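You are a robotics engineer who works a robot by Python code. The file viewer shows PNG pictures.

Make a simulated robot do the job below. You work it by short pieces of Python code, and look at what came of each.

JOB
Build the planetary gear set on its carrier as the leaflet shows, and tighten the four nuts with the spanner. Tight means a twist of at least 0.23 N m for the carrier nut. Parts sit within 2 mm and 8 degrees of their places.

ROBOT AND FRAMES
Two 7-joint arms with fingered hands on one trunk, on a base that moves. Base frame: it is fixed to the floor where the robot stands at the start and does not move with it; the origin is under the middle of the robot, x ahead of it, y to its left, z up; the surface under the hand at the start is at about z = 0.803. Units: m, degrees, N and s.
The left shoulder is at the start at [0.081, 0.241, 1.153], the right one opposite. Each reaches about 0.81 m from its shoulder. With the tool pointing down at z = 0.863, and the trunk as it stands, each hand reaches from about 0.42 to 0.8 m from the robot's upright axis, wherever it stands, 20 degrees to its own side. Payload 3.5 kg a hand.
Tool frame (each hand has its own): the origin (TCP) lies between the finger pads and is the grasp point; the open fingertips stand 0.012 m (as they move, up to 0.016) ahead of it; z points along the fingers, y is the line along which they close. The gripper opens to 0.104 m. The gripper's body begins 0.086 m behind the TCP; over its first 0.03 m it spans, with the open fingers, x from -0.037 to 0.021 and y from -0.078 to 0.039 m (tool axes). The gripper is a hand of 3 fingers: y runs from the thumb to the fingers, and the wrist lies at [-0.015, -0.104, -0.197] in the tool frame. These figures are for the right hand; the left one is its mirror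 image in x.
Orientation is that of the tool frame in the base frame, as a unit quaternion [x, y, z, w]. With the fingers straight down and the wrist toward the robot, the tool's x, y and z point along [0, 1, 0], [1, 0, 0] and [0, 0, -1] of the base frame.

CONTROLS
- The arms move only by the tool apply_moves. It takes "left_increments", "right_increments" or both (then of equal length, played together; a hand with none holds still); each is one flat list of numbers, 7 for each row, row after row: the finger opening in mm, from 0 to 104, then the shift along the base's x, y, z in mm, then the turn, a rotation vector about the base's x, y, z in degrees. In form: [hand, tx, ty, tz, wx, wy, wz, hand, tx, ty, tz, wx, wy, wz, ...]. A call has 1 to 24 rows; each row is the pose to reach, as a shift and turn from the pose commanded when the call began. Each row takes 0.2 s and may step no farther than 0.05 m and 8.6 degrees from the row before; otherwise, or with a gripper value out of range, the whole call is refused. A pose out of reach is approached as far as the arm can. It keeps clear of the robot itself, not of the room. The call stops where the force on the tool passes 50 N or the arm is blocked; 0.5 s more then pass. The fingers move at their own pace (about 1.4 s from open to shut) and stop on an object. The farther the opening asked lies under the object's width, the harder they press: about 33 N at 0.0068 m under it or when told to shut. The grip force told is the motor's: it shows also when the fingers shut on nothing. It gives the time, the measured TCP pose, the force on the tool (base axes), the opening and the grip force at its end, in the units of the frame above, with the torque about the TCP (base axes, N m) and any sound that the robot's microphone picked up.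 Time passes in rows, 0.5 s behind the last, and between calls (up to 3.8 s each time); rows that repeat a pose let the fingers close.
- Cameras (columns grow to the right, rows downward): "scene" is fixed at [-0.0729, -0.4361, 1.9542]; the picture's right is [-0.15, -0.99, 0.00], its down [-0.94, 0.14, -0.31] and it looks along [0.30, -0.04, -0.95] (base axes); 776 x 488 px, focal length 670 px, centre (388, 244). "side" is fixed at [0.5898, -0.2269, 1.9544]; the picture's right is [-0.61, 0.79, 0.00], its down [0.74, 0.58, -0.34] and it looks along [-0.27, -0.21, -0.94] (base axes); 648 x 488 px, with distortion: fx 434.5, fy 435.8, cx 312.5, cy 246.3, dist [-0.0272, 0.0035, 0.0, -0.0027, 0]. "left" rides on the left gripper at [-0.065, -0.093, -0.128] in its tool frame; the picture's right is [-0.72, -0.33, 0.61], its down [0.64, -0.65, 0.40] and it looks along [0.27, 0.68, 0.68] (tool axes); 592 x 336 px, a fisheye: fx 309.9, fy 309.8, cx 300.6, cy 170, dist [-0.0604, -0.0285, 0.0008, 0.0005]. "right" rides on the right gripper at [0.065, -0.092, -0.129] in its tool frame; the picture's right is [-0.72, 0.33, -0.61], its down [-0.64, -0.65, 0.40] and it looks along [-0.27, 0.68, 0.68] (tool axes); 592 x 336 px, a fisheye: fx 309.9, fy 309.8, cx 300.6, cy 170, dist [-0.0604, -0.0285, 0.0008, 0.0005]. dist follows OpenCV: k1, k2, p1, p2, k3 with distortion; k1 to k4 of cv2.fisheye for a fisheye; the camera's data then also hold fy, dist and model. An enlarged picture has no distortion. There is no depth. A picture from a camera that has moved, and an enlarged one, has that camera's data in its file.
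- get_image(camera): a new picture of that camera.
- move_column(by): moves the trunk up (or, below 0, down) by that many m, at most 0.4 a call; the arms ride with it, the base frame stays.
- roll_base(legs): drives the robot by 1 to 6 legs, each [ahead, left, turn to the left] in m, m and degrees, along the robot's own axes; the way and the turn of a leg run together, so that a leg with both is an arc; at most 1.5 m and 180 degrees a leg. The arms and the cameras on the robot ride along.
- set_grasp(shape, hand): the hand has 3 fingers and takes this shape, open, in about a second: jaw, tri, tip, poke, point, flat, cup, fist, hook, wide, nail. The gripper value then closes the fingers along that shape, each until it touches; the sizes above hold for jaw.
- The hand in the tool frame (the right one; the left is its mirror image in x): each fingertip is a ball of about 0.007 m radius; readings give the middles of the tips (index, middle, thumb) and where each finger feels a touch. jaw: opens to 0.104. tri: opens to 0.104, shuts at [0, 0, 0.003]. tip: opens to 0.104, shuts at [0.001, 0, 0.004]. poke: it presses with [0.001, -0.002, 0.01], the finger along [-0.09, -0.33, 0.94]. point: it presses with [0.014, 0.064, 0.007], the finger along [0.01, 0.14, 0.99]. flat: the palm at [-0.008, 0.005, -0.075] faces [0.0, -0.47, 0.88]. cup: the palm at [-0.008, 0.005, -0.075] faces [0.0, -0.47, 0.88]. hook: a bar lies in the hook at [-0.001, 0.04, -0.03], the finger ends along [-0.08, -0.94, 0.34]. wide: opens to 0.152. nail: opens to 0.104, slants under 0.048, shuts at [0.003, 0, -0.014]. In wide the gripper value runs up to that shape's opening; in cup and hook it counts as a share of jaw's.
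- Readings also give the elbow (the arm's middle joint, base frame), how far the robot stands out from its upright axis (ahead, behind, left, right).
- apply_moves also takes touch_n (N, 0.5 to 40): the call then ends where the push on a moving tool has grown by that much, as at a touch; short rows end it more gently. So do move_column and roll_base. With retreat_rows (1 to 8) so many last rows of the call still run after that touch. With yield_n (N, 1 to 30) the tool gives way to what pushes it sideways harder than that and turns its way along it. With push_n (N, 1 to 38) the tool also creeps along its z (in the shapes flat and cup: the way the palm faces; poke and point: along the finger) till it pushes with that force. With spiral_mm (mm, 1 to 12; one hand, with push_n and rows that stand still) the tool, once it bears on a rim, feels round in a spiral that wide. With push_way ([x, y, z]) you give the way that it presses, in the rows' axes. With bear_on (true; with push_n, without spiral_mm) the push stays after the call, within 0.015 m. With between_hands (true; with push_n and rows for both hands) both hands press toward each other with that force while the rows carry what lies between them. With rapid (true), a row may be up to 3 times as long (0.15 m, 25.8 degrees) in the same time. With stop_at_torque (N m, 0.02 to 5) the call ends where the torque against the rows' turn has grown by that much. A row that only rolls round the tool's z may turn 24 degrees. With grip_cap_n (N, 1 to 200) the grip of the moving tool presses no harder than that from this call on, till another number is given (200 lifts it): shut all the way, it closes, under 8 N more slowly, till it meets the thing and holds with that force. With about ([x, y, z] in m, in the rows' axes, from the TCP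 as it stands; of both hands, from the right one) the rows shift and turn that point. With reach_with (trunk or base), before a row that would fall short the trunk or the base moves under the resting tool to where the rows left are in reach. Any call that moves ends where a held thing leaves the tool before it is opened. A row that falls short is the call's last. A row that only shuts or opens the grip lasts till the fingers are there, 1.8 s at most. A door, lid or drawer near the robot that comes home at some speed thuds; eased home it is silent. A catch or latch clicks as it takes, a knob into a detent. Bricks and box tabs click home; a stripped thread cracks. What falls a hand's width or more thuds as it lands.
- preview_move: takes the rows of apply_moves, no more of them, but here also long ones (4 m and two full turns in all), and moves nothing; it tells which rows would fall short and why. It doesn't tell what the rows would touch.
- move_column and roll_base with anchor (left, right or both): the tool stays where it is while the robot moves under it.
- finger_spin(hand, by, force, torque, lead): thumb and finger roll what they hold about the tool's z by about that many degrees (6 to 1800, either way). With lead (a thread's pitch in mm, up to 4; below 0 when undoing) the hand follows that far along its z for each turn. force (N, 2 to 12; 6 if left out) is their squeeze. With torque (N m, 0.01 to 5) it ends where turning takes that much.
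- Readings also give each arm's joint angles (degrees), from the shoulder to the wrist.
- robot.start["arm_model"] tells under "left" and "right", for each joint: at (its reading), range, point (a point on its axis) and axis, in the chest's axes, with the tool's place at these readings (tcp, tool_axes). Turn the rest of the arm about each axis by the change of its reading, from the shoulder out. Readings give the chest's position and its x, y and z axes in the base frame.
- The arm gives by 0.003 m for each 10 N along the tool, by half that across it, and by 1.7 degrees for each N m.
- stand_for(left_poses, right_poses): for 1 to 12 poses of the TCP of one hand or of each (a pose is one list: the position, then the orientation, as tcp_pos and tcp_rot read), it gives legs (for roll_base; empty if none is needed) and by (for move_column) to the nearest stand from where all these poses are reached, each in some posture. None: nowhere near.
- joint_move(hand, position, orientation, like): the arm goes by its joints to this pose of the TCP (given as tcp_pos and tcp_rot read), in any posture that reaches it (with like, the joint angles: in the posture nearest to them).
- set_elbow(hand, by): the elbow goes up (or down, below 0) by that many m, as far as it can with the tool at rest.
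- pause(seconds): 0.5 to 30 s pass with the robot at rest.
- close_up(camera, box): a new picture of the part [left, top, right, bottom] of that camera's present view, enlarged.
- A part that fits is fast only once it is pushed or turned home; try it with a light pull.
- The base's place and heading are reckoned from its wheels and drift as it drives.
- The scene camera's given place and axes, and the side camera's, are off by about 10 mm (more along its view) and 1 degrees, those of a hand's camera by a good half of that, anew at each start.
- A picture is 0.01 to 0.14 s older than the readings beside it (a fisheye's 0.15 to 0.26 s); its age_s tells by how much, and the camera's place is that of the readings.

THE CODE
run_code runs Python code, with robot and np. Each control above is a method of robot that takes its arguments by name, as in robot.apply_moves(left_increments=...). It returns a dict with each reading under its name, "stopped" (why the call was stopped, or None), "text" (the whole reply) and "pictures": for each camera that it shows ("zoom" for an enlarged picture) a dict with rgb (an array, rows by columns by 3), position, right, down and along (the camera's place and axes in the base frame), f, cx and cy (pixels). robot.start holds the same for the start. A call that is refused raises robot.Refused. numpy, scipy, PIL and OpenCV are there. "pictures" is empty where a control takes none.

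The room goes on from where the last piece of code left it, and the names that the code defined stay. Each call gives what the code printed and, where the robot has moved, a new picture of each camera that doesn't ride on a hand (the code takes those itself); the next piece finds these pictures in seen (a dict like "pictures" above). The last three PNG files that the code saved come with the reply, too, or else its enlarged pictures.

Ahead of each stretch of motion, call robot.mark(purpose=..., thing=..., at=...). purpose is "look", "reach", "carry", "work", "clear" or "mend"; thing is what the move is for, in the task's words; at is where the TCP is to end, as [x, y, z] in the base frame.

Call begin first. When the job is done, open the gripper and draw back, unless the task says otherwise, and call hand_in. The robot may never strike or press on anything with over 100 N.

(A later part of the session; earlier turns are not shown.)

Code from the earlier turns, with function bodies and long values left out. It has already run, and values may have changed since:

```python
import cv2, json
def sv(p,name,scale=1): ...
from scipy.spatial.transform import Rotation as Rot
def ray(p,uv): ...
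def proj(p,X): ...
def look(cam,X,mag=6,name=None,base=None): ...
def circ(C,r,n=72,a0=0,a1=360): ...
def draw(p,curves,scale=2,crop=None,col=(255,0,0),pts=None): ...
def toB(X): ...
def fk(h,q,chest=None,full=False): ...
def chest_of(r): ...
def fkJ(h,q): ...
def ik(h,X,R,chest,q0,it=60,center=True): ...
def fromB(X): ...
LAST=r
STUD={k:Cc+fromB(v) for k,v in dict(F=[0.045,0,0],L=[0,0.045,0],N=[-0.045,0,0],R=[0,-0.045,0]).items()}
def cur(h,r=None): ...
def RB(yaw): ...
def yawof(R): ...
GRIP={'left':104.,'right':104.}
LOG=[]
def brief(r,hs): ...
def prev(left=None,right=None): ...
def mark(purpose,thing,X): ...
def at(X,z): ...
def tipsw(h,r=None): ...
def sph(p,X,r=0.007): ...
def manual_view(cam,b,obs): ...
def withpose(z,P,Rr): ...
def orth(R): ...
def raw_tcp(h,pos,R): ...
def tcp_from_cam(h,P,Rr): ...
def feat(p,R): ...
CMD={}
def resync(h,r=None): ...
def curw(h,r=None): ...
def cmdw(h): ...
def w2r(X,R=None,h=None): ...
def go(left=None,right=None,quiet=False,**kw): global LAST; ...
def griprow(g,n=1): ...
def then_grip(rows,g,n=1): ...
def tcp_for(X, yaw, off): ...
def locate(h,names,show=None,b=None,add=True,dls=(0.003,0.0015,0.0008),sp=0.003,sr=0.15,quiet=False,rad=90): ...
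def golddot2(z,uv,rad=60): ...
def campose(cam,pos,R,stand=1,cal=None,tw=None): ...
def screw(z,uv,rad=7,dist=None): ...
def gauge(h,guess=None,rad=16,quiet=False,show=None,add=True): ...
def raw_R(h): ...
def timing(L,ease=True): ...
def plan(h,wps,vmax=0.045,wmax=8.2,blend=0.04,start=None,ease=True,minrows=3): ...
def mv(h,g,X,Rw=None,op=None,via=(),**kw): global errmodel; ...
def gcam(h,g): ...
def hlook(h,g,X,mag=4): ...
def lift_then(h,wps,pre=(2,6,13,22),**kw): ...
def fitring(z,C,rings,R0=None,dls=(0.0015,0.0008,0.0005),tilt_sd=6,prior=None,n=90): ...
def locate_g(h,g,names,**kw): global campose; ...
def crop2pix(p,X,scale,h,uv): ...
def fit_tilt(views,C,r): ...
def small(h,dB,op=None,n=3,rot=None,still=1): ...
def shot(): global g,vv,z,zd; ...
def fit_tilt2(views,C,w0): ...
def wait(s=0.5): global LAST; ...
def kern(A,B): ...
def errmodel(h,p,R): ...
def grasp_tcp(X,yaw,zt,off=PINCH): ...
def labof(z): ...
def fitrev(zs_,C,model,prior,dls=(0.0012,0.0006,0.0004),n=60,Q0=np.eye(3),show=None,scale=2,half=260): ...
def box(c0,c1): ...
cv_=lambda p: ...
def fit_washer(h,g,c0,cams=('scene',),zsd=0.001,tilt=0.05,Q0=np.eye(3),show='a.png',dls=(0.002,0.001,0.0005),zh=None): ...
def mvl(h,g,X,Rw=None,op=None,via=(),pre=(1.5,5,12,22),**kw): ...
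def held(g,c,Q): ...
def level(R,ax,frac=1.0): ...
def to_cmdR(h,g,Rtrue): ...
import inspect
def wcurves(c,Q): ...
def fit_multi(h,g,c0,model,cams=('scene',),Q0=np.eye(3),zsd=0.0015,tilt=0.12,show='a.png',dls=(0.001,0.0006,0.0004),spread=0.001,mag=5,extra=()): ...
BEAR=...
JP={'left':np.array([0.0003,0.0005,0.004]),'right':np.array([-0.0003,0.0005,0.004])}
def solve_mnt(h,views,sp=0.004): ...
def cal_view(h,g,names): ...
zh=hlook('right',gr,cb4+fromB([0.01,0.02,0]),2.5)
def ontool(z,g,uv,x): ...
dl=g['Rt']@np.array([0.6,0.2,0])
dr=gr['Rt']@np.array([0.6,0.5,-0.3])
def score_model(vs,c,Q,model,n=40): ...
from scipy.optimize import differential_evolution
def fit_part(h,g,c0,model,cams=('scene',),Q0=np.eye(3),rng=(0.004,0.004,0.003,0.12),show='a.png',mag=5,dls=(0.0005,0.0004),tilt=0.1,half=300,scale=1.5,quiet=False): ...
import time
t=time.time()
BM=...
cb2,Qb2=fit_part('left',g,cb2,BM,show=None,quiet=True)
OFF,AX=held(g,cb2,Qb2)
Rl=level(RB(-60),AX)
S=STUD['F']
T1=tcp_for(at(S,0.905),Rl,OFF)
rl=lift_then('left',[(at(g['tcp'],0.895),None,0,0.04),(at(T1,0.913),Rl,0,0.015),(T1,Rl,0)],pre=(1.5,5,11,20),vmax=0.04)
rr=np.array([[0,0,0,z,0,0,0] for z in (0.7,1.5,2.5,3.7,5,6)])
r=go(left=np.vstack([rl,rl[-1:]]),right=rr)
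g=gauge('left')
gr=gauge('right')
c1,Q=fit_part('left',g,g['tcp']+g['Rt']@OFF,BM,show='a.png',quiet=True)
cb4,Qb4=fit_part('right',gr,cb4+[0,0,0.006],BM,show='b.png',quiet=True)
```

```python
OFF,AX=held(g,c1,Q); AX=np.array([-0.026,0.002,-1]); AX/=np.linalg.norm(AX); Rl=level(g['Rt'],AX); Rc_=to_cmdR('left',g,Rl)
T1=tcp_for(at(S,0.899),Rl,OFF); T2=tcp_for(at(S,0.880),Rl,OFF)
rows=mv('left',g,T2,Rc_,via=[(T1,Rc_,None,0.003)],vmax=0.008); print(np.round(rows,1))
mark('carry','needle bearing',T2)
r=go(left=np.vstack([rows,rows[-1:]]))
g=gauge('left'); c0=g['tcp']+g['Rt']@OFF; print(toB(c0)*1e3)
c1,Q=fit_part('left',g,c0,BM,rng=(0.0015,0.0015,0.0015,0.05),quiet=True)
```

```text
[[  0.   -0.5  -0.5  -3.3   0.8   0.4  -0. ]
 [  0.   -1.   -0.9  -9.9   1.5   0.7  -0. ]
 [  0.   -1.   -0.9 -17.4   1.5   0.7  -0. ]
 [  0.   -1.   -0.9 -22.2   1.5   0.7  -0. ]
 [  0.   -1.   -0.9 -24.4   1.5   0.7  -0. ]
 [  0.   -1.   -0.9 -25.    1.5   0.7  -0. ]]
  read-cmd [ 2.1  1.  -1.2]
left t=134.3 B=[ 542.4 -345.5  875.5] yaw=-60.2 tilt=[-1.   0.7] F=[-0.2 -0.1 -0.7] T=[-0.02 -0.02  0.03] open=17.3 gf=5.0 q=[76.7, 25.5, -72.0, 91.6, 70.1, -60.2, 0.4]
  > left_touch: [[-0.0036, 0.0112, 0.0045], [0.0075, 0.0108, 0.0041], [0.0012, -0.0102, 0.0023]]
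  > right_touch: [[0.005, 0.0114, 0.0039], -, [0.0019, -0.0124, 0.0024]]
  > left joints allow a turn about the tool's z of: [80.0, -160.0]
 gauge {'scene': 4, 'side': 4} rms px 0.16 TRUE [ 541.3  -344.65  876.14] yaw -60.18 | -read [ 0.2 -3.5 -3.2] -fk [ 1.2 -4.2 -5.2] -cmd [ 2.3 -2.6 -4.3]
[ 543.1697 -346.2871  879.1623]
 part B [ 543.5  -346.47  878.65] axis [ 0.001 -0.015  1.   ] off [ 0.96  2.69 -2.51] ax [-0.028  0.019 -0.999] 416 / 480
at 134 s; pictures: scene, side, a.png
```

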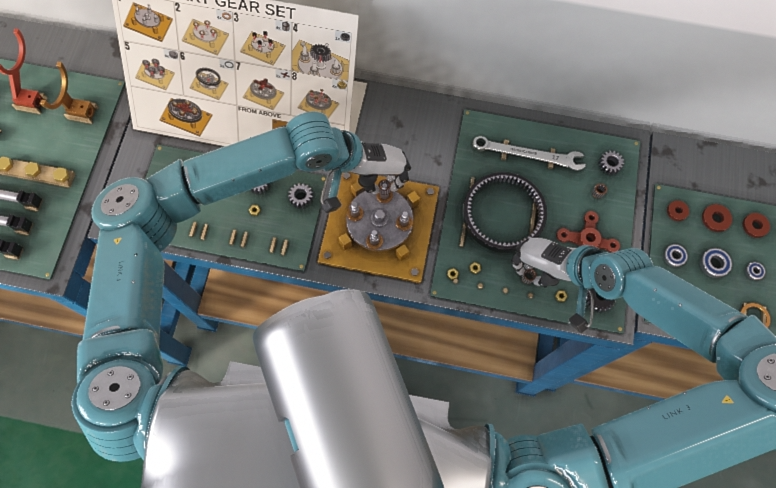

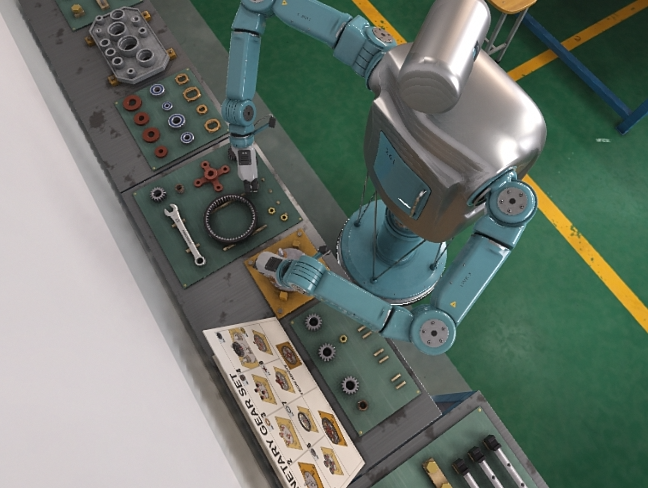

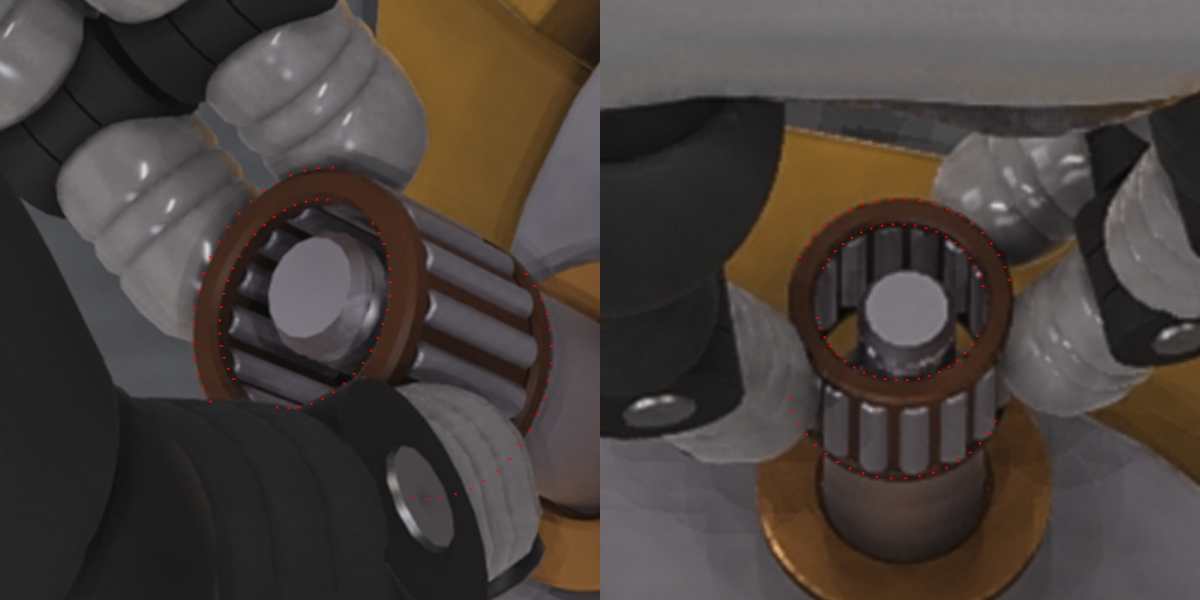

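```python
OFF,AX=held(g,c1,Q)
d=[(-0.8,-0.7,z) for z in(-0.4,-1.3,-2.5,-4,-6,-9,-13,-17,-20.5,-22.8)]
mark('carry','needle bearing',g['tcp']+fromB(d[-1])/1000)
r=go(left=np.array([[0,*fromB(x),0,0,0] for x in d]),touch_n=5)
g=gauge('left'); c0=g['tcp']+g['Rt']@OFF; print(toB(c0)*1e3)
c1,Q=fit_part('left',g,c0,BM,rng=(0.0015,0.0015,0.003,0.05),quiet=True)
```

```text
read-cmd [ 0.4  0.3 -0.2]
left t=136.7 B=[ 539.8 -346.7  853.6] yaw=-60.1 tilt=[-1.   0.7] F=[2.  0.4 1. ] T=[-0.01 -0.01  0.01] open=17.3 gf=5.4 q=[74.4, 25.2, -72.8, 90.7, 68.3, -58.1, -0.2]
  > left_touch: [[-0.003, 0.0111, 0.0038], [0.0075, 0.0111, 0.0043], [0.0014, -0.0099, 0.0031]]
  > right_touch: [[0.0047, 0.0111, 0.0037], [-0.0062, 0.0052, 0.003], [0.0018, -0.0106, 0.0027]]
  > left joints allow a turn about the tool's z of: [80.0, -160.0]
 gauge {'scene': 4, 'side': 4} rms px 0.17 TRUE [ 539.64 -345.96  854.16] yaw -60.13 | -read [ 1.1 -3.5 -3.3] -fk [ 1.1 -4.4 -3.5] -cmd [ 1.5 -3.2 -3.5]
[ 541.8508 -347.7813  856.6659]
 part B [ 542.1  -347.55  856.67] axis [ 0.013 -0.013  1.   ] off [ 1.29  2.62 -2.52] ax [-0.016  0.023 -1.   ] 384 / 467
at 137 s; pictures: scene, side, a.png
```

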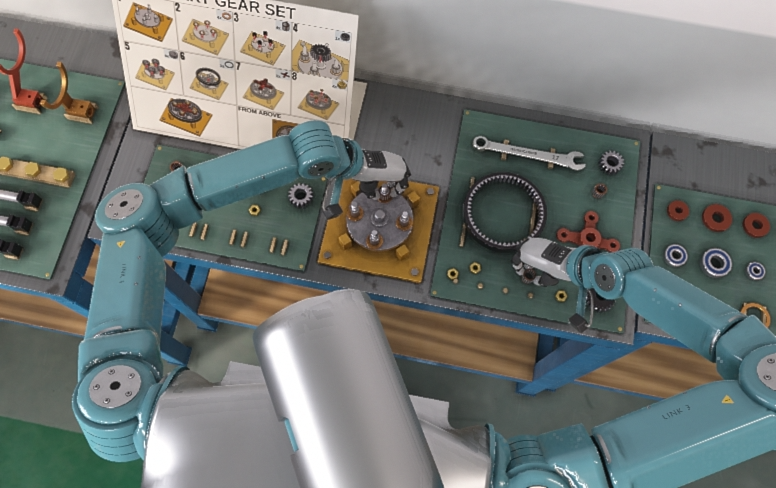

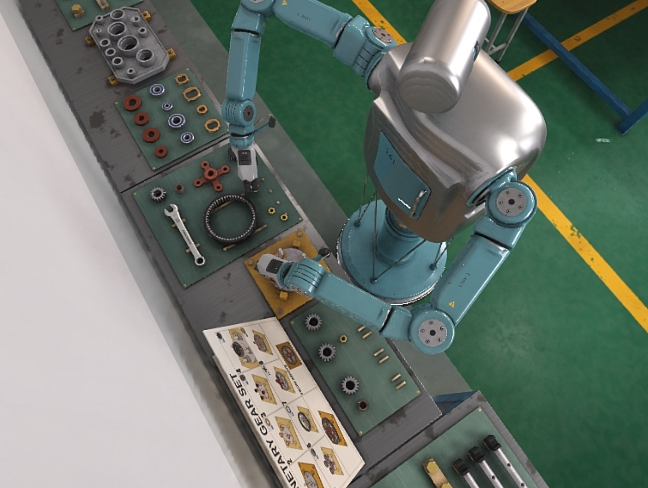

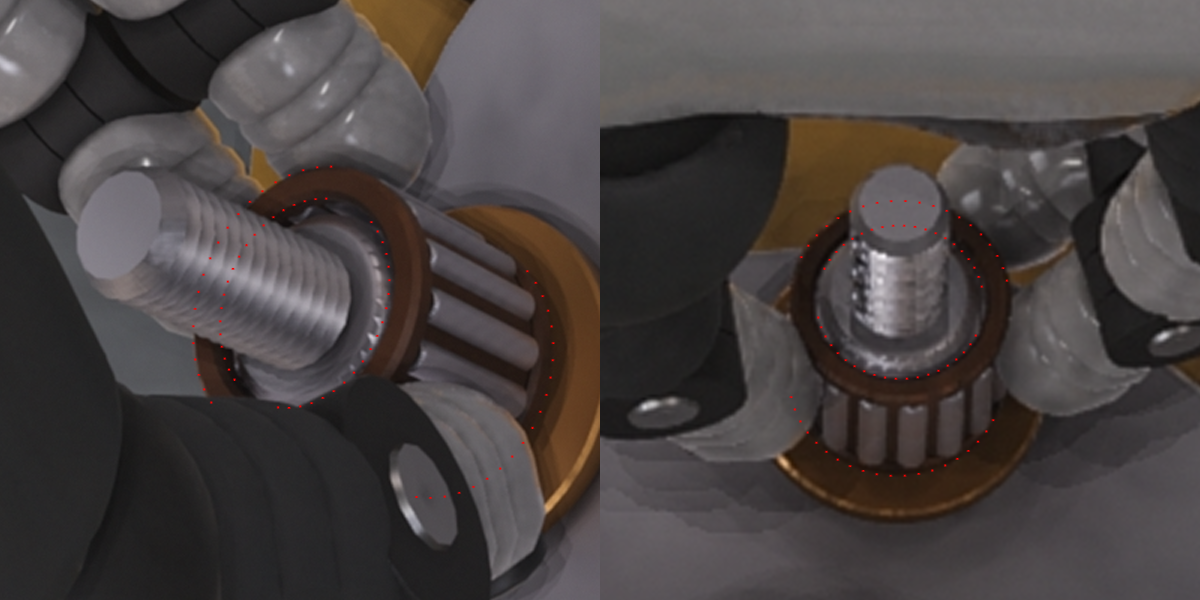

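```python
gr=gauge('right'); cb4,Qb4=fit_part('right',gr,cb4,BM,show=None,quiet=True,rng=(0.002,0.002,0.002,0.05))
OFFr,AXr=held(gr,cb4,Qb4); AXr=AXr*[0.6,0.6,1]; AXr/=np.linalg.norm(AXr); Rr_=level(RB(75),AXr); S=STUD['N']
T1=tcp_for(at(S,0.905),Rr_,OFFr)
rr=lift_then('right',[(at(gr['tcp'],0.90),None,0,0.04),(at(T1,0.913),Rr_,0,0.015),(T1,Rr_,0)],pre=(1.5,5,11,20),vmax=0.036)
p0=g['tcp']; Tl=grasp_tcp(BEAR['b1'],-35,0.842,JP['left'])
GRIP['left']=32
rl=plan('left',[(at(p0,0.905),None,32,0.02),(at(Tl,0.89)+fromB([-0.01,0,0]),-35,34,0.04),(Tl,-35,34)])
GRIP['left']=0
print(len(rl),len(rr)); prev(left=rl,right=rr)
```

```text
gauge {'scene': 4, 'side': 4} rms px 0.11 TRUE [ 451.24 -629.45  825.19] yaw 60.08 | -read [ 1.2 -6.1 -3.8] -fk [ 1.4 -5.9 -3.1] -cmd [ 1.8 -5.7 -3.6]
 part B [ 448.27 -626.7   827.31] axis [-0.026  0.015  1.   ] off [ 3.95  0.89 -2.12] ax [ 0.03  -0.004 -1.   ] 451 / 480
14 16
16 rows: right hand would fall short: row 13, 14, 15, 16 (row 13: joint 1, 2 at its end (1 is at the shoulder); short by 0.013 m and 1.0 degrees; another posture of the arm reaches the last pose; with reach_with the robot looks for a place from which the rows are in reach)
left fingertips at the last pose, as now bent (base frame): [[0.515, -0.146, 0.842], [0.528, -0.136, 0.842], [0.501, -0.117, 0.842]]
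right fingertips at the last pose, as now bent (base frame): [[0.316, -0.462, 0.903], [0.328, -0.476, 0.903], [0.303, -0.492, 0.904]]
at 137 s; pictures: scene, side, 770_zoom.png, 772_zoom.png, 773_zoom.png
```

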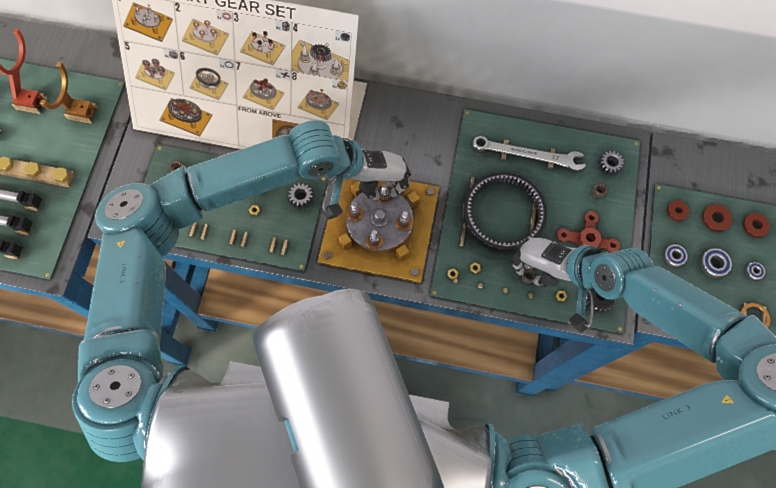

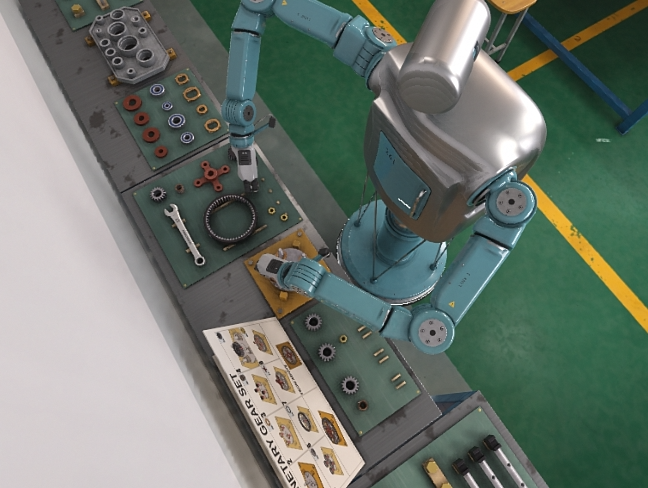

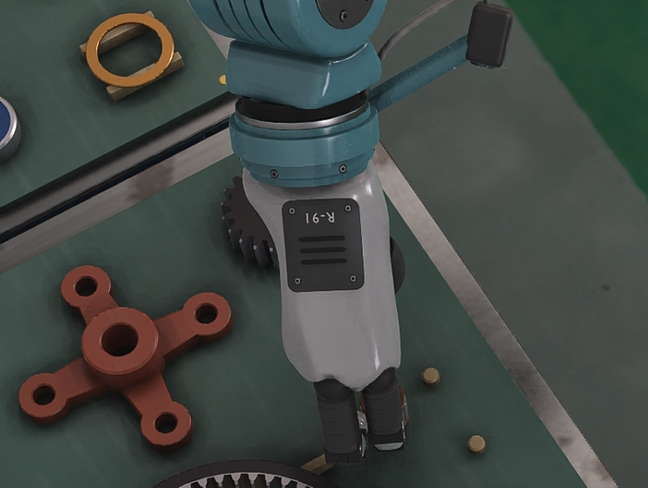

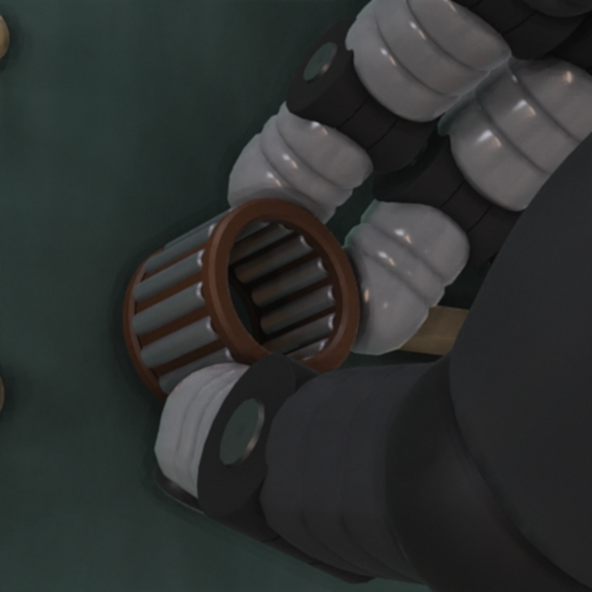

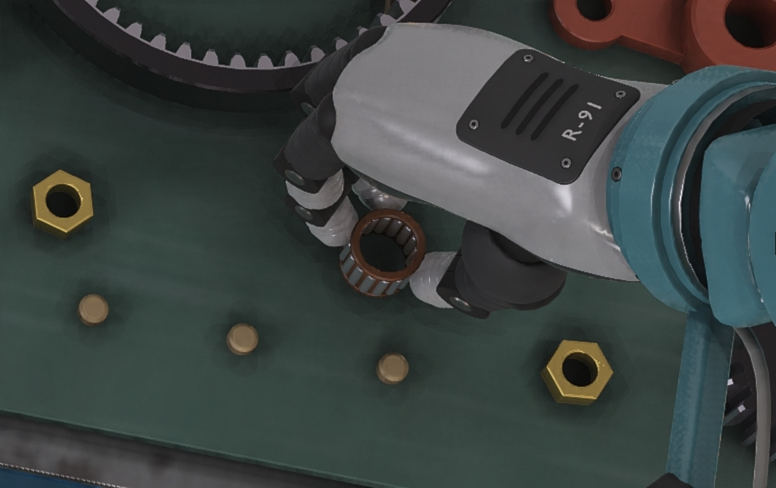

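```python
for h in('left','right'):
    print(h,[ (j['at'],j['range']) for j in (robot.start['arm_model'][h]['joints'] if 'joints' in robot.start['arm_model'][h] else robot.start['arm_model'][h])] if True else '')
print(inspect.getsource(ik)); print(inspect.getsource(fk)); print(LAST['text'])
```

```text
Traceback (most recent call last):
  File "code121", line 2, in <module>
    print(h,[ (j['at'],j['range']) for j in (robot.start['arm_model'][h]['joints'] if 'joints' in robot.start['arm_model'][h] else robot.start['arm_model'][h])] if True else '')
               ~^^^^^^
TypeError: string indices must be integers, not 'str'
at 137 s; pictures: none, as the robot has not moved
```

```python
ch=chest_of(LAST); rng_=np.random.default_rng(0); rg=np.array(robot.start['arm_model']['right']['range'])
def sols(h,X,R,n=60,center=False):
    out=[]
    for i in range(n):
        q,e,m,j,el=ik(h,X,R,ch,rng_.uniform(rg[:,0],rg[:,1]),it=50,center=center)
        if e<0.002 and not any(np.abs(q-o[0]).max()<14 for o in out): out.append((q,m,j,el))
    return sorted(out,key=lambda o:(np.sign(o[0][5]),np.sign(o[0][2]),o[0][0]))
for nm,X,R in [('now',gr['tcp'],gr['Rt']),('N75',at(STUD['N'],0.87),RB(75)),('R15',at(STUD['R'],0.87),RB(15))]:
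    print(nm)
    for q,m,j,el in sols('right',X,R,80):
        if m>3: print('  ',np.round(q).astype(int),round(m),j,np.round(toB(el),2))
```

```text
now
   [ 19  37  -1 113  66 -88 -38] 27 6 [ 0.16 -0.78  0.92]
   [ 23  55 -18 113  77 -69 -32] 31 4 [ 0.16 -0.84  0.98]
   [ 35  67 -38 113  84 -56 -29] 31 4 [ 0.17 -0.87  1.04]
   [-53 118  28 113 118 -17 -41] 13 1 [ 0.24 -0.86  1.2 ]
   [  23   11   18  113   46 -112  -54] 3 6 [ 0.19 -0.66  0.87]
   [  19   42   -5  113 -111   83  144] 28 7 [ 0.16 -0.8   0.93]
   [ 40  69 -45 113 -95  53 151] 21 7 [ 0.18 -0.87  1.05]
   [ 72  74 -83 113 -88  41 152] 20 7 [ 0.19 -0.88  1.1 ]
   [-58 114  36 113 -70  21 144] 8 1 [ 0.23 -0.87  1.18]
   [-44 134   8 113  25  10  61] 13 2 [ 0.28 -0.81  1.25]
N75
   [  38   -1  -27  107   38 -101  -28] 14 6 [ 0.25 -0.58  0.9 ]
   [ 54  18 -50 107  57 -81 -10] 34 6 [ 0.31 -0.67  0.95]
   [ 79  29 -82 107  71 -57   3] 37 4 [ 0.35 -0.72  1.06]
   [  95   29 -101  107   77  -42    8] 37 4 [ 0.37 -0.72  1.12]
   [ 124   14 -137  107  -86   10 -166] 6 7 [ 0.37 -0.65  1.25]
R15
   [ 28 -16 -22 114 -13 -99   3] 7 2 [ 0.2  -0.51  0.89]
   [  37    1  -35  114    3 -101   23] 14 6 [ 0.25 -0.59  0.89]
   [ 47  13 -48 114  15 -98  41] 17 6 [ 0.29 -0.65  0.93]
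   [ 64  24 -67 114  29 -90  60] 25 6 [ 0.33 -0.69  0.99]
   [ 86  27 -91 114  39 -79  77] 30 4 [ 0.36 -0.71  1.08]
   [ 103   25 -110  114   45  -67   90] 30 4 [ 0.38 -0.7   1.16]
   [ 121   15 -130  114   49  -52  107] 17 3 [ 0.37 -0.65  1.24]
   [  69   25  -73  114 -148   88 -116] 16 5 [ 0.34 -0.7   1.01]
   [ 112   21 -120  114 -132   60  -82] 27 3 [ 0.38 -0.68  1.2 ]
at 137 s; pictures: none, as the robot has not moved
```

```python
for yw in (15,30,45,60):
    Rr_=level(RB(yw),AXr); T1=tcp_for(at(STUD['R'],0.905),Rr_,OFFr)
    rr=lift_then('right',[(at(gr['tcp'],0.90),None,0,0.04),(at(T1,0.913),Rr_,0,0.015),(T1,Rr_,0),(at(T1,0.85),Rr_,0)],pre=(1.5,5,11,20),vmax=0.04)
    print(yw); prev(right=rr)
def jsim(h,q0,q1,n=11):
    for t in np.linspace(0,1,n):
        P,Rt,pts=fk(h,np.array(q0)*(1-t)+np.array(q1)*t,ch,True); print('  ',round(t,1),np.round(toB(P)*1e3),'tilt',round(np.degrees(np.arccos(-Rt[2,2]))),'yaw',round(yawof(orth(Rt))),'elbow',np.round(toB(pts[3]),2))
q0=ik('right',at(gr['tcp'],0.93),gr['Rt'],ch,LAST['right_joint angles'],center=False)[0]
for q1s in ([79,29,-82,107,71,-57,3],[54,18,-50,107,57,-81,-10]):
    q1=ik('right',at(STUD['N'],0.94),RB(75),ch,q1s,center=False)[0]; print(np.round(q0),np.round(q1)); jsim('right',q0,q1)
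print('b3')
for q,m,j,el in sols('right',at(BEAR['b3'],0.83),RB(45),60):
    if m>3: print('  ',np.round(q).astype(int),round(m),j,np.round(toB(el),2))
```

```text
15
16 rows: right hand would fall short: row 12, 13, 14, 15, 16 (row 12: joint 1, 2 at its end (1 is at the shoulder); short by 0.021 m and 4.0 degrees; another posture of the arm reaches the last pose; with reach_with the robot looks for a place from which the rows are in reach)
right fingertips at the last pose, as now bent (base frame): [[0.352, -0.532, 0.85], [0.346, -0.549, 0.851], [0.319, -0.535, 0.851]]
30
16 rows: right hand would fall short: row 12, 13, 14, 15, 16 (row 12: joint 1, 2 at its end (1 is at the shoulder); short by 0.007 m and 1.0 degrees; another posture of the arm reaches the last pose; with reach_with the robot looks for a place from which the rows are in reach)
right fingertips at the last pose, as now bent (base frame): [[0.351, -0.528, 0.85], [0.349, -0.546, 0.851], [0.32, -0.54, 0.851]]
45
16 rows: right hand would fall short: row 13, 14, 15, 16 (row 13: joint 1, 2 at its end (1 is at the shoulder); short by 0.025 m and 1.0 degrees; another posture of the arm reaches the last pose; with reach_with the robot looks for a place from which the rows are in reach)
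right fingertips at the last pose, as now bent (base frame): [[0.349, -0.524, 0.85], [0.352, -0.542, 0.851], [0.322, -0.544, 0.851]]
60
16 rows: right hand would fall short: row 13, 14, 15, 16 (row 13: joint 1, 2 at its end (1 is at the shoulder); short by 0.023 m and 0.0 degrees; another posture of the arm reaches the last pose; with reach_with the robot looks for a place from which the rows are in reach)
right fingertips at the last pose, as now bent (base frame): [[0.347, -0.521, 0.85], [0.354, -0.538, 0.851], [0.325, -0.547, 0.851]]
[-34. 111.  30. 118. 116. -36. -32.] [ 86.  29. -77. 110.  78. -63.   5.]
   0.0 [ 451. -629.  930.] tilt 0 yaw 60 elbow [ 0.2  -0.88  1.22]
   0.1 [ 451. -675.  930.] tilt 1 yaw 51 elbow [ 0.16 -0.89  1.2 ]
   0.2 [ 447. -696.  922.] tilt 5 yaw 44 elbow [ 0.13 -0.9   1.17]
   0.3 [ 446. -691.  908.] tilt 10 yaw 39 elbow [ 0.12 -0.9   1.13]
   0.4 [ 450. -663.  895.] tilt 16 yaw 38 elbow [ 0.13 -0.9   1.09]
   0.5 [ 459. -615.  889.] tilt 20 yaw 40 elbow [ 0.15 -0.88  1.05]
   0.6 [ 467. -556.  892.] tilt 23 yaw 44 elbow [ 0.19 -0.86  1.03]
   0.7 [ 471. -492.  903.] tilt 22 yaw 51 elbow [ 0.24 -0.83  1.02]
   0.8 [ 467. -432.  918.] tilt 19 yaw 60 elbow [ 0.28 -0.8   1.03]
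   0.9 [ 459. -382.  931.] tilt 11 yaw 68 elbow [ 0.33 -0.76  1.05]
   1.0 [ 453. -347.  940.] tilt 0 yaw 75 elbow [ 0.36 -0.72  1.09]
[-34. 111.  30. 118. 116. -36. -32.] [ 62.  16. -46. 110.  62. -89.  -5.]
   0.0 [ 451. -629.  930.] tilt 0 yaw 60 elbow [ 0.2  -0.88  1.22]
   0.1 [ 446. -678.  926.] tilt 1 yaw 53 elbow [ 0.16 -0.89  1.2 ]
   0.2 [ 437. -704.  913.] tilt 2 yaw 47 elbow [ 0.13 -0.9   1.16]
   0.3 [ 429. -707.  893.] tilt 6 yaw 44 elbow [ 0.11 -0.9   1.11]
   0.4 [ 428. -687.  872.] tilt 10 yaw 42 elbow [ 0.11 -0.89  1.06]
   0.5 [ 434. -648.  857.] tilt 14 yaw 44 elbow [ 0.13 -0.87  1.02]
   0.6 [ 444. -594.  853.] tilt 16 yaw 48 elbow [ 0.16 -0.84  0.98]
   0.7 [ 454. -532.  860.] tilt 16 yaw 53 elbow [ 0.2  -0.8   0.96]
   0.8 [ 460. -467.  879.] tilt 14 yaw 60 elbow [ 0.25 -0.76  0.95]
   0.9 [ 460. -404.  907.] tilt 8 yaw 68 elbow [ 0.3  -0.71  0.96]
   1.0 [ 453. -347.  940.] tilt 0 yaw 75 elbow [ 0.33 -0.66  0.98]
b3
   [ 59  31  -9  51  58 -80 -57] 35 6 [ 0.31 -0.75  1.  ]
   [ 62  38 -28  51  74 -72 -54] 43 6 [ 0.3  -0.77  1.02]
   [ 70  45 -54  51  94 -62 -52] 49 4 [ 0.3  -0.8   1.05]
   [ 77  48 -70  51 106 -57 -54] 49 4 [ 0.3  -0.8   1.07]
   [ 89  48 -98  51 127 -49 -59] 37 5 [ 0.31 -0.8   1.11]
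   [ 100   46 -123   51  150  -43  -67] 14 5 [ 0.32 -0.8   1.14]
   [ 59  24   6  51  44 -85 -62] 30 6 [ 0.32 -0.72  0.99]
   [ 62  15  27  51  23 -91 -70] 24 6 [ 0.33 -0.69  0.99]
   [ 84   0  88  51 -39 -87 -99] 23 2 [ 0.38 -0.63  1.07]
   [  62   38  -29   51 -105   72  127] 43 6 [ 0.3  -0.77  1.02]
   [ 73  47 -63  51 -80  59 127] 45 7 [ 0.3  -0.8   1.06]
   [ 84  49 -86  51 -62  52 124] 48 7 [ 0.31 -0.81  1.09]
   [ 107   41 -143   51   -7   41  102] 4 3 [ 0.33 -0.78  1.16]
   [ 97   3 116  51 113  76  73] 26 2 [ 0.39 -0.64  1.12]
at 137 s; pictures: scene, side
```

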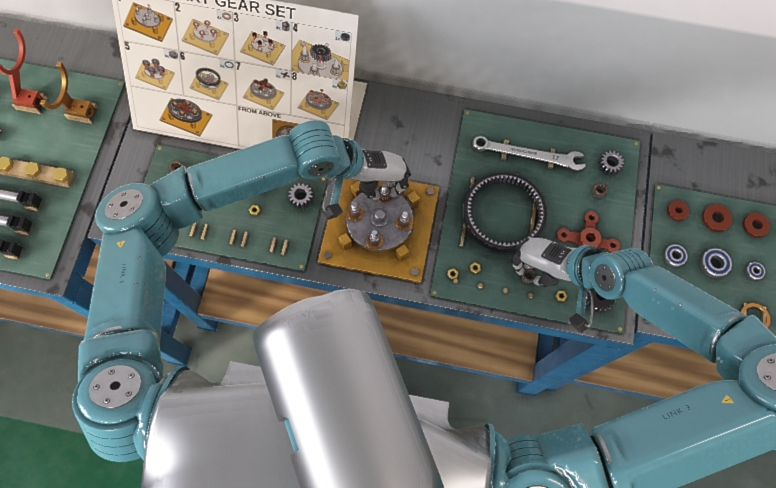

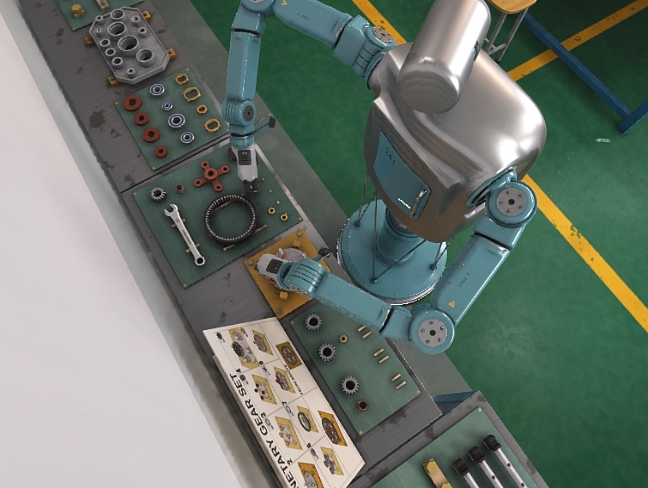

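```python
mark('clear','needle bearing',at(g['tcp'],0.905))
r=go(left=griprow(32,2),quiet=True)
p0=g['tcp']; Tl=grasp_tcp(BEAR['b1'],-35,0.842,JP['left'])
rl=plan('left',[(at(p0,0.905),None,32,0.02),(at(Tl,0.89)+fromB([-0.01,0,0]),-35,34,0.04),(Tl,-35,34)])
rr=lift_then('right',[(at(gr['tcp'],0.94),None,0)],pre=(1.5,5,11,20),vmax=0.025)
mark('reach','needle bearing',Tl)
r=go(left=rl,right=rr)
def jmove(h,X,R,like):
    global LAST
    p=w2r(X,R,h)[0]
    r=robot.joint_move(hand=h,position=[float(x) for x in p],orientation=[float(x) for x in Rot.from_matrix(R).as_quat()],like=[float(x) for x in like]); LAST=r
    LOG.append({k:v_ for k,v_ in r.items() if k!='pictures'}); CMD[h]=(p,R); print('  read-cmd',np.round(toB(cur(h)[0]-p)*1e3,1)); brief(r,[h]); return r
Rr_=level(RB(75),AXr); T1=tcp_for(at(STUD['N'],0.94),Rr_,OFFr)
q1=ik('right',T1,Rr_,chest_of(LAST),[86,29,-77,110,78,-63,5],center=False)[0]; jsim('right',LAST['right_joint angles'],q1,6)
zs=look('scene',fromB([0.4976,-0.3473,0.84])); sv(draw(zs,[circ(at(STUD[k],0.8548),0.0108,36) for k in 'F'],1.3),'c.png')
```

```text
read-cmd [-1.1  3.2 -0.7]
  read-cmd [-0.2 -2.2  2.9]
left t=141.4 B=[524.8  48.  841.3] yaw=-35.2 tilt=[ 0.  -0.4] F=[ 0.5 -1.1  0.1] T=[ 0.02 -0.02  0.  ] open=32.2 gf=0.1 q=[63.3, 73.2, -64.2, 89.3, 97.8, -46.4, -30.1]
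right t=141.4 B=[ 451.1 -631.6  942.9] yaw=60.1 tilt=[-0.3  0.1] F=[ 0.2  0.1 -0.4] T=[-0.01 -0.    0.  ] open=14.0 gf=4.4 q=[-30.9, 111.4, 30.1, 119.0, 116.8, -37.5, -30.1]
  > right_touch: [[0.0048, 0.011, 0.0042], [-0.007, 0.0073, 0.003], [0.0019, -0.0104, 0.0031]]
  > left joints allow a turn about the tool's z of: [90.0, -200.0]
  > right joints allow a turn about the tool's z of: [10.0, -170.0]
   0.0 [ 451. -625.  947.] tilt 0 yaw 60 elbow [ 0.19 -0.88  1.23]
   0.2 [ 449. -692.  937.] tilt 5 yaw 44 elbow [ 0.13 -0.9   1.17]
   0.4 [ 454. -662.  908.] tilt 16 yaw 38 elbow [ 0.13 -0.9   1.09]
   0.6 [ 471. -558.  900.] tilt 23 yaw 44 elbow [ 0.19 -0.86  1.03]
   0.8 [ 471. -435.  922.] tilt 19 yaw 59 elbow [ 0.29 -0.8   1.03]
   1.0 [ 456. -349.  941.] tilt 1 yaw 75 elbow [ 0.36 -0.72  1.09]
at 141 s; pictures: scene, side, c.png
```

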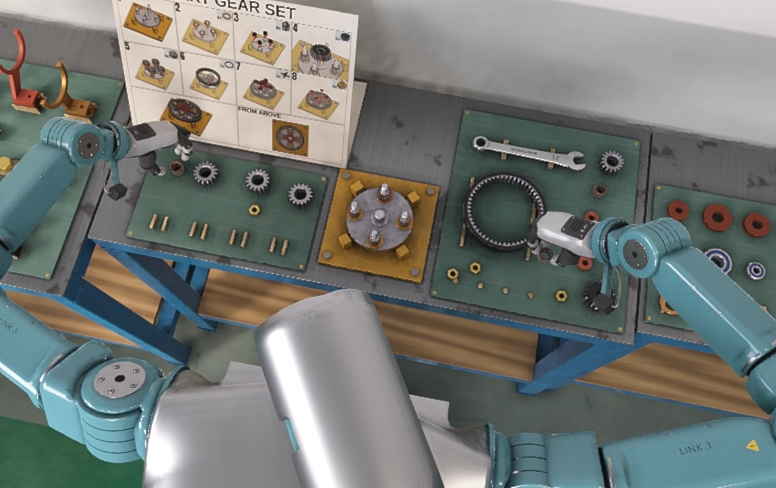

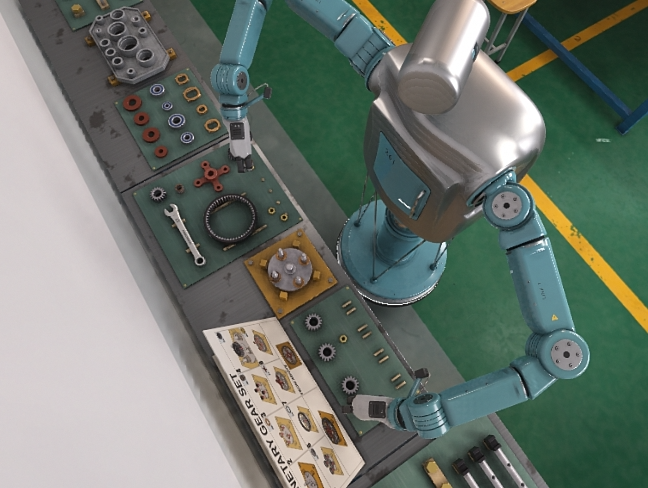

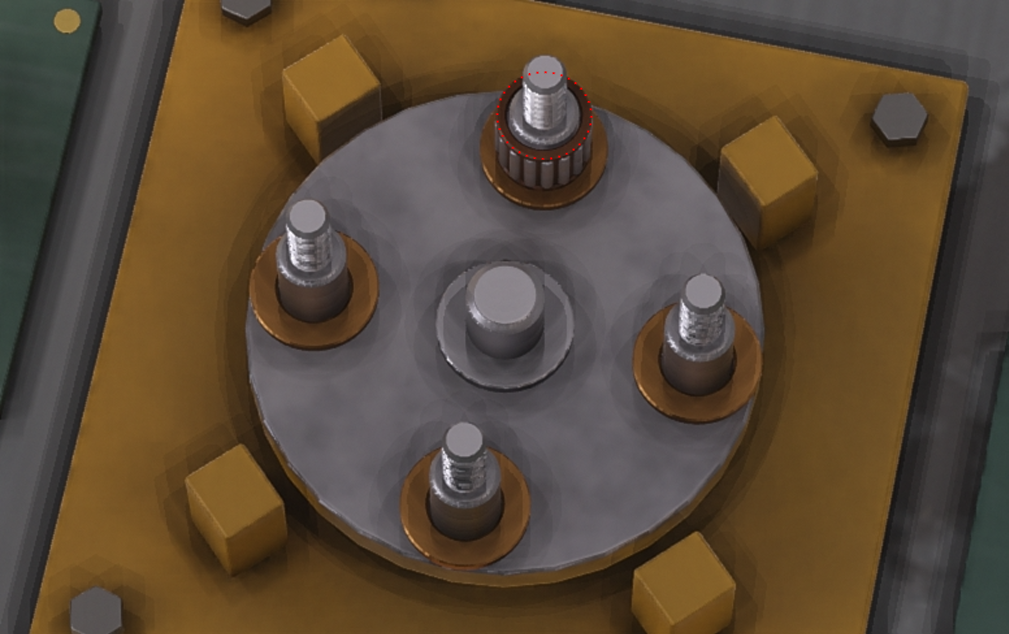

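```python
mark('carry','needle bearing',T1)
r=jmove('right',T1,Rr_,q1)
gr=gauge('right'); g=gauge('left')
cb4,Qb4=fit_part('right',gr,gr['tcp']+gr['Rt']@OFFr,BM,show='a.png',quiet=True)
cb1,Qb1=fit_part('left',g,BEAR['b1'],BM,show='b.png',quiet=True,rng=(0.002,0.002,0.002,0.02),tilt=0.01)
```

```text
Traceback (most recent call last):
  File "code126", line 2, in <module>
    r=jmove('right',T1,Rr_,q1)
  File "code125", line 11, in jmove
    r=robot.joint_move(hand=h,position=[float(x) for x in p],orientation=[float(x) for x in Rot.from_matrix(R).as_quat()],like=[float(x) for x in like]); LAST=r
Refused: it found no way there; nothing moved
at 141 s; pictures: scene, side
```

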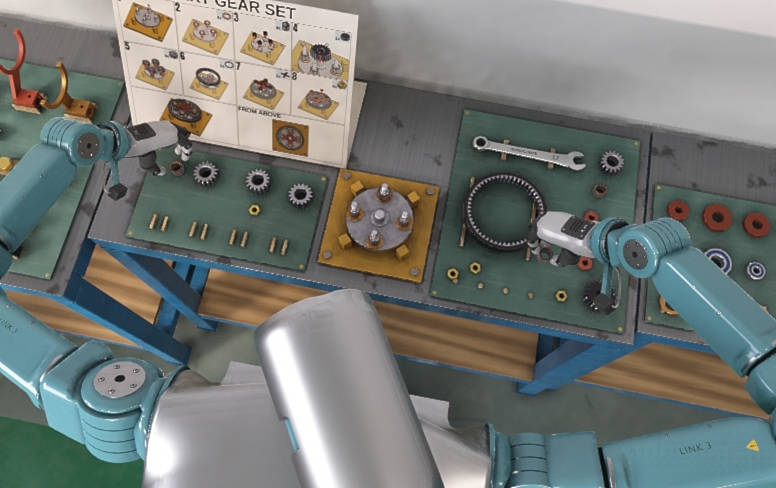

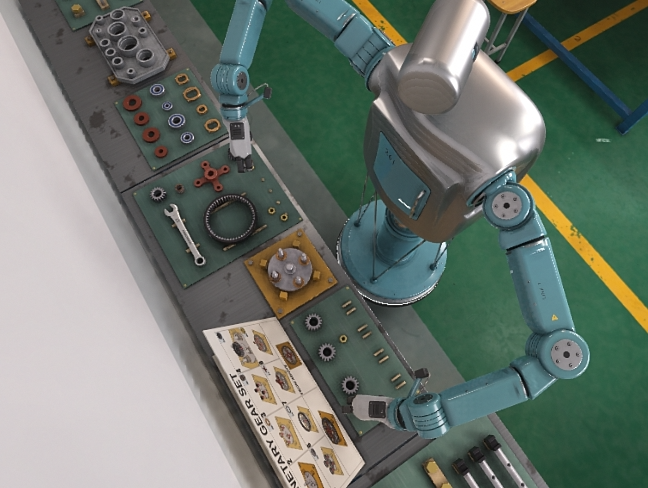

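```python
ch=chest_of(LAST)
def selfmotion(h,q0,sgn,n=40,step=8):
    q=np.array(q0,float); P0_,R0m=fk(h,q,ch); R0m=orth(R0m); prevn=None; out=[]
    for i in range(n):
        P,RT,J,pp=fkJ(h,q); nv=np.linalg.svd(J)[2][-1]
        if prevn is None:
            dz=fk(h,q+nv,ch,True)[2][3][2]-fk(h,q,ch,True)[2][3][2]; nv*=np.sign(dz)*sgn
        elif nv@prevn<0: nv=-nv
        prevn=nv; q,e,m,j,el=ik(h,P0_,R0m,ch,q+nv*step,it=6,center=False); out.append((q.copy(),el,m,j))
        if m<0.5: break
    return out
for q,el,m,j in selfmotion('right',LAST['right_joint angles'],-1)[::2]: print(np.round(q).astype(int),np.round(toB(el),3),round(m),j)
for q1s in ([86,29,-77,110,78,-63,5],[103,25,-100,110,80,-45,10],[115,20,-120,110,80,-30,10]):
    q1=ik('right',w2r(T1,Rr_,'right')[0],Rr_,ch,q1s,center=False)[0]; print(np.round(q1)); jsim('right',LAST['right_joint angles'],q1,6)
```

```text
[-35 109  35 119 114 -40 -28] [ 0.192 -0.879  1.215] 25 4
[-44 106  47 119 110 -44 -26] [ 0.19  -0.884  1.196] 22 1
[-53 104  58 119 107 -47 -24] [ 0.188 -0.887  1.18 ] 13 1
[-64 103  70 119 105 -50 -23] [ 0.187 -0.888  1.167] 2 1
[ 87.  28. -76. 108.  79. -64.   4.]
   0.0 [ 451. -625.  944.] tilt 1 yaw 60 elbow [ 0.19 -0.88  1.23]
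   0.2 [ 449. -692.  934.] tilt 6 yaw 44 elbow [ 0.13 -0.9   1.17]
   0.4 [ 454. -661.  905.] tilt 16 yaw 38 elbow [ 0.13 -0.89  1.08]
   0.6 [ 472. -555.  899.] tilt 24 yaw 44 elbow [ 0.19 -0.86  1.02]
   0.8 [ 471. -431.  922.] tilt 19 yaw 59 elbow [ 0.29 -0.79  1.02]
   1.0 [ 455. -344.  941.] tilt 1 yaw 75 elbow [ 0.37 -0.71  1.09]
[105.  29. -98. 108.  89. -47.   6.]
   0.0 [ 451. -625.  944.] tilt 1 yaw 60 elbow [ 0.19 -0.88  1.23]
   0.2 [ 455. -687.  938.] tilt 9 yaw 41 elbow [ 0.13 -0.9   1.17]
   0.4 [ 468. -638.  917.] tilt 22 yaw 35 elbow [ 0.14 -0.89  1.09]
   0.6 [ 483. -515.  924.] tilt 30 yaw 43 elbow [ 0.21 -0.86  1.04]
   0.8 [ 467. -393.  945.] tilt 24 yaw 61 elbow [ 0.31 -0.79  1.07]
   1.0 [ 455. -344.  941.] tilt 1 yaw 75 elbow [ 0.37 -0.72  1.17]
[ 119.   25. -115.  108.  100.  -33.    5.]
   0.0 [ 451. -625.  944.] tilt 1 yaw 60 elbow [ 0.19 -0.88  1.23]
   0.2 [ 459. -680.  941.] tilt 12 yaw 39 elbow [ 0.13 -0.9   1.17]
   0.4 [ 478. -612.  928.] tilt 29 yaw 33 elbow [ 0.14 -0.89  1.08]
   0.6 [ 485. -470.  949.] tilt 37 yaw 42 elbow [ 0.23 -0.85  1.05]
   0.8 [ 453. -353.  963.] tilt 28 yaw 63 elbow [ 0.33 -0.78  1.1 ]
   1.0 [ 455. -344.  941.] tilt 1 yaw 75 elbow [ 0.36 -0.7   1.23]
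at 141 s; pictures: none, as the robot has not moved
```

```python
q1=ik('right',w2r(T1,Rr_,'right')[0],Rr_,ch,[99,26,-94,110,80,-50,10],center=False)[0]; print(np.round(q1)); jsim('right',LAST['right_joint angles'],q1,11)
mark('carry','needle bearing',T1)
try:
    r=jmove('right',T1,Rr_,q1); ok=True
except robot.Refused as e: print(e); ok=False
if ok:
    gr=gauge('right'); g=gauge('left')
    cb4,Qb4=fit_part('right',gr,gr['tcp']+gr['Rt']@OFFr,BM,show='a.png',quiet=True)
```

```text
[100.  29. -92. 108.  87. -51.   6.]
   0.0 [ 451. -625.  944.] tilt 1 yaw 60 elbow [ 0.19 -0.88  1.23]
   0.1 [ 454. -670.  945.] tilt 3 yaw 50 elbow [ 0.15 -0.89  1.21]
   0.2 [ 453. -688.  937.] tilt 8 yaw 42 elbow [ 0.13 -0.9   1.17]
   0.3 [ 456. -679.  924.] tilt 14 yaw 37 elbow [ 0.12 -0.9   1.13]
   0.4 [ 464. -645.  914.] tilt 21 yaw 36 elbow [ 0.13 -0.89  1.09]
   0.5 [ 474. -592.  911.] tilt 26 yaw 38 elbow [ 0.16 -0.88  1.05]
   0.6 [ 480. -527.  918.] tilt 28 yaw 43 elbow [ 0.21 -0.86  1.04]
   0.7 [ 478. -461.  929.] tilt 27 yaw 51 elbow [ 0.26 -0.83  1.04]
   0.8 [ 469. -404.  939.] tilt 22 yaw 60 elbow [ 0.3  -0.79  1.06]
   0.9 [ 458. -363.  943.] tilt 13 yaw 69 elbow [ 0.34 -0.76  1.1 ]
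   1.0 [ 455. -344.  941.] tilt 1 yaw 75 elbow [ 0.37 -0.72  1.15]
it found no way there; nothing moved
at 141 s; pictures: scene, side
```

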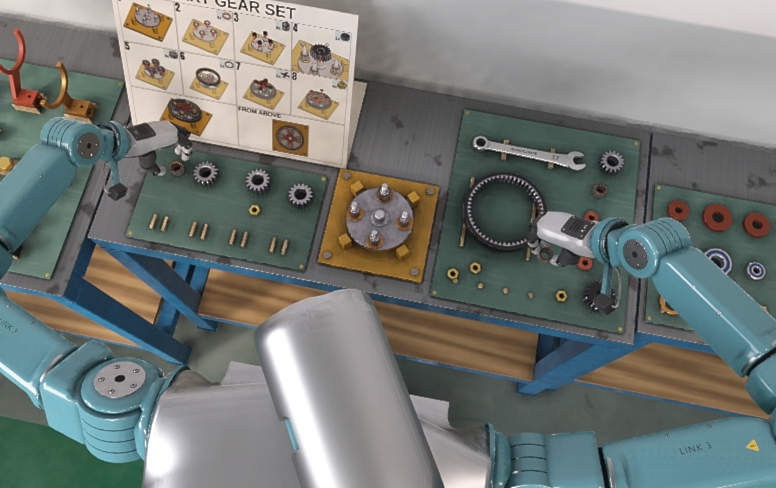

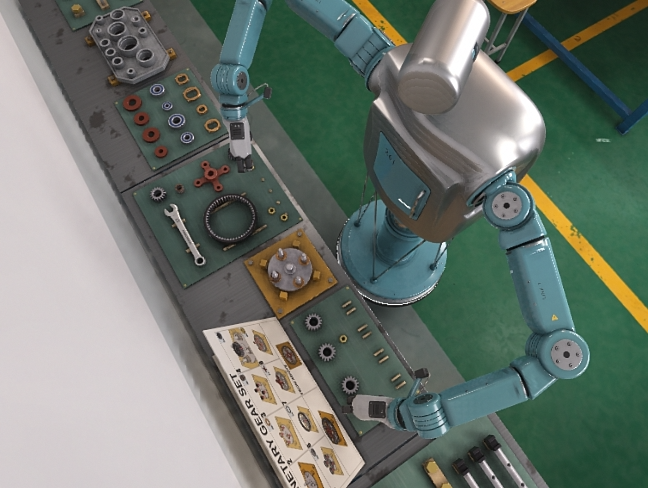

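```python
ok=False
for (u,v,z,yw,like) in [(0.455,-0.345,0.965,75,[92,28,-82,110,80,-58,5]),(0.455,-0.345,1.0,75,[92,28,-82,110,80,-58,5]),(0.455,-0.42,0.96,70,[80,40,-75,112,80,-58,0]),(0.455,-0.50,0.95,65,[70,52,-70,116,85,-58,-10])]:
    X=fromB([u,v,z]); R=level(RB(yw),AXr)
    q1=ik('right',w2r(X,R,'right')[0],R,ch,like,center=False)[0]; print(u,v,z,np.round(q1)); jsim('right',LAST['right_joint angles'],q1,5)
    mark('carry','needle bearing',X)
    try:
        r=jmove('right',X,R,q1); ok=True; break
    except robot.Refused as e: print(e)
if ok:
    gr=gauge('right'); g=gauge('left')
    cb4,Qb4=fit_part('right',gr,gr['tcp']+gr['Rt']@OFFr,BM,show='a.png',quiet=True)
```

```text
0.455 -0.345 0.965 [ 94.  28. -80. 108.  85. -61.   6.]
   0.0 [ 451. -625.  944.] tilt 1 yaw 60 elbow [ 0.19 -0.88  1.23]
   0.2 [ 452. -689.  935.] tilt 10 yaw 40 elbow [ 0.12 -0.9   1.15]
   0.5 [ 471. -603.  917.] tilt 24 yaw 39 elbow [ 0.16 -0.88  1.05]
   0.8 [ 477. -446.  945.] tilt 24 yaw 56 elbow [ 0.28 -0.81  1.03]
   1.0 [ 454. -340.  969.] tilt 1 yaw 75 elbow [ 0.37 -0.71  1.13]
it found no way there; nothing moved
0.455 -0.345 1.0 [ 98.  27. -78. 107.  89. -64.   6.]
   0.0 [ 451. -625.  944.] tilt 1 yaw 60 elbow [ 0.19 -0.88  1.23]
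   0.2 [ 455. -688.  944.] tilt 11 yaw 40 elbow [ 0.12 -0.9   1.15]
   0.5 [ 476. -602.  936.] tilt 25 yaw 39 elbow [ 0.17 -0.88  1.05]
   0.8 [ 481. -446.  974.] tilt 25 yaw 56 elbow [ 0.28 -0.81  1.04]
   1.0 [ 454. -340. 1004.] tilt 1 yaw 75 elbow [ 0.37 -0.71  1.15]
it found no way there; nothing moved
0.455 -0.42 0.96 [ 87.  41. -72. 116.  83. -66.   5.]
   0.0 [ 451. -625.  944.] tilt 1 yaw 60 elbow [ 0.19 -0.88  1.23]
   0.2 [ 443. -687.  939.] tilt 6 yaw 44 elbow [ 0.13 -0.9   1.17]
   0.5 [ 450. -630.  922.] tilt 17 yaw 42 elbow [ 0.15 -0.89  1.08]
   0.8 [ 461. -510.  937.] tilt 18 yaw 54 elbow [ 0.24 -0.85  1.05]
   1.0 [ 454. -415.  964.] tilt 1 yaw 70 elbow [ 0.33 -0.77  1.1 ]
it found no way there; nothing moved
0.455 -0.5 0.95 [ 80.  55. -65. 121.  86. -66.  -1.]
   0.0 [ 451. -625.  944.] tilt 1 yaw 60 elbow [ 0.19 -0.88  1.23]
   0.2 [ 439. -686.  944.] tilt 3 yaw 47 elbow [ 0.13 -0.9   1.18]
   0.5 [ 437. -657.  929.] tilt 10 yaw 44 elbow [ 0.13 -0.9   1.11]
   0.8 [ 448. -574.  932.] tilt 12 yaw 52 elbow [ 0.2  -0.87  1.07]
   1.0 [ 454. -495.  954.] tilt 1 yaw 65 elbow [ 0.28 -0.83  1.09]
it found no way there; nothing moved
at 141 s; pictures: scene, side
```

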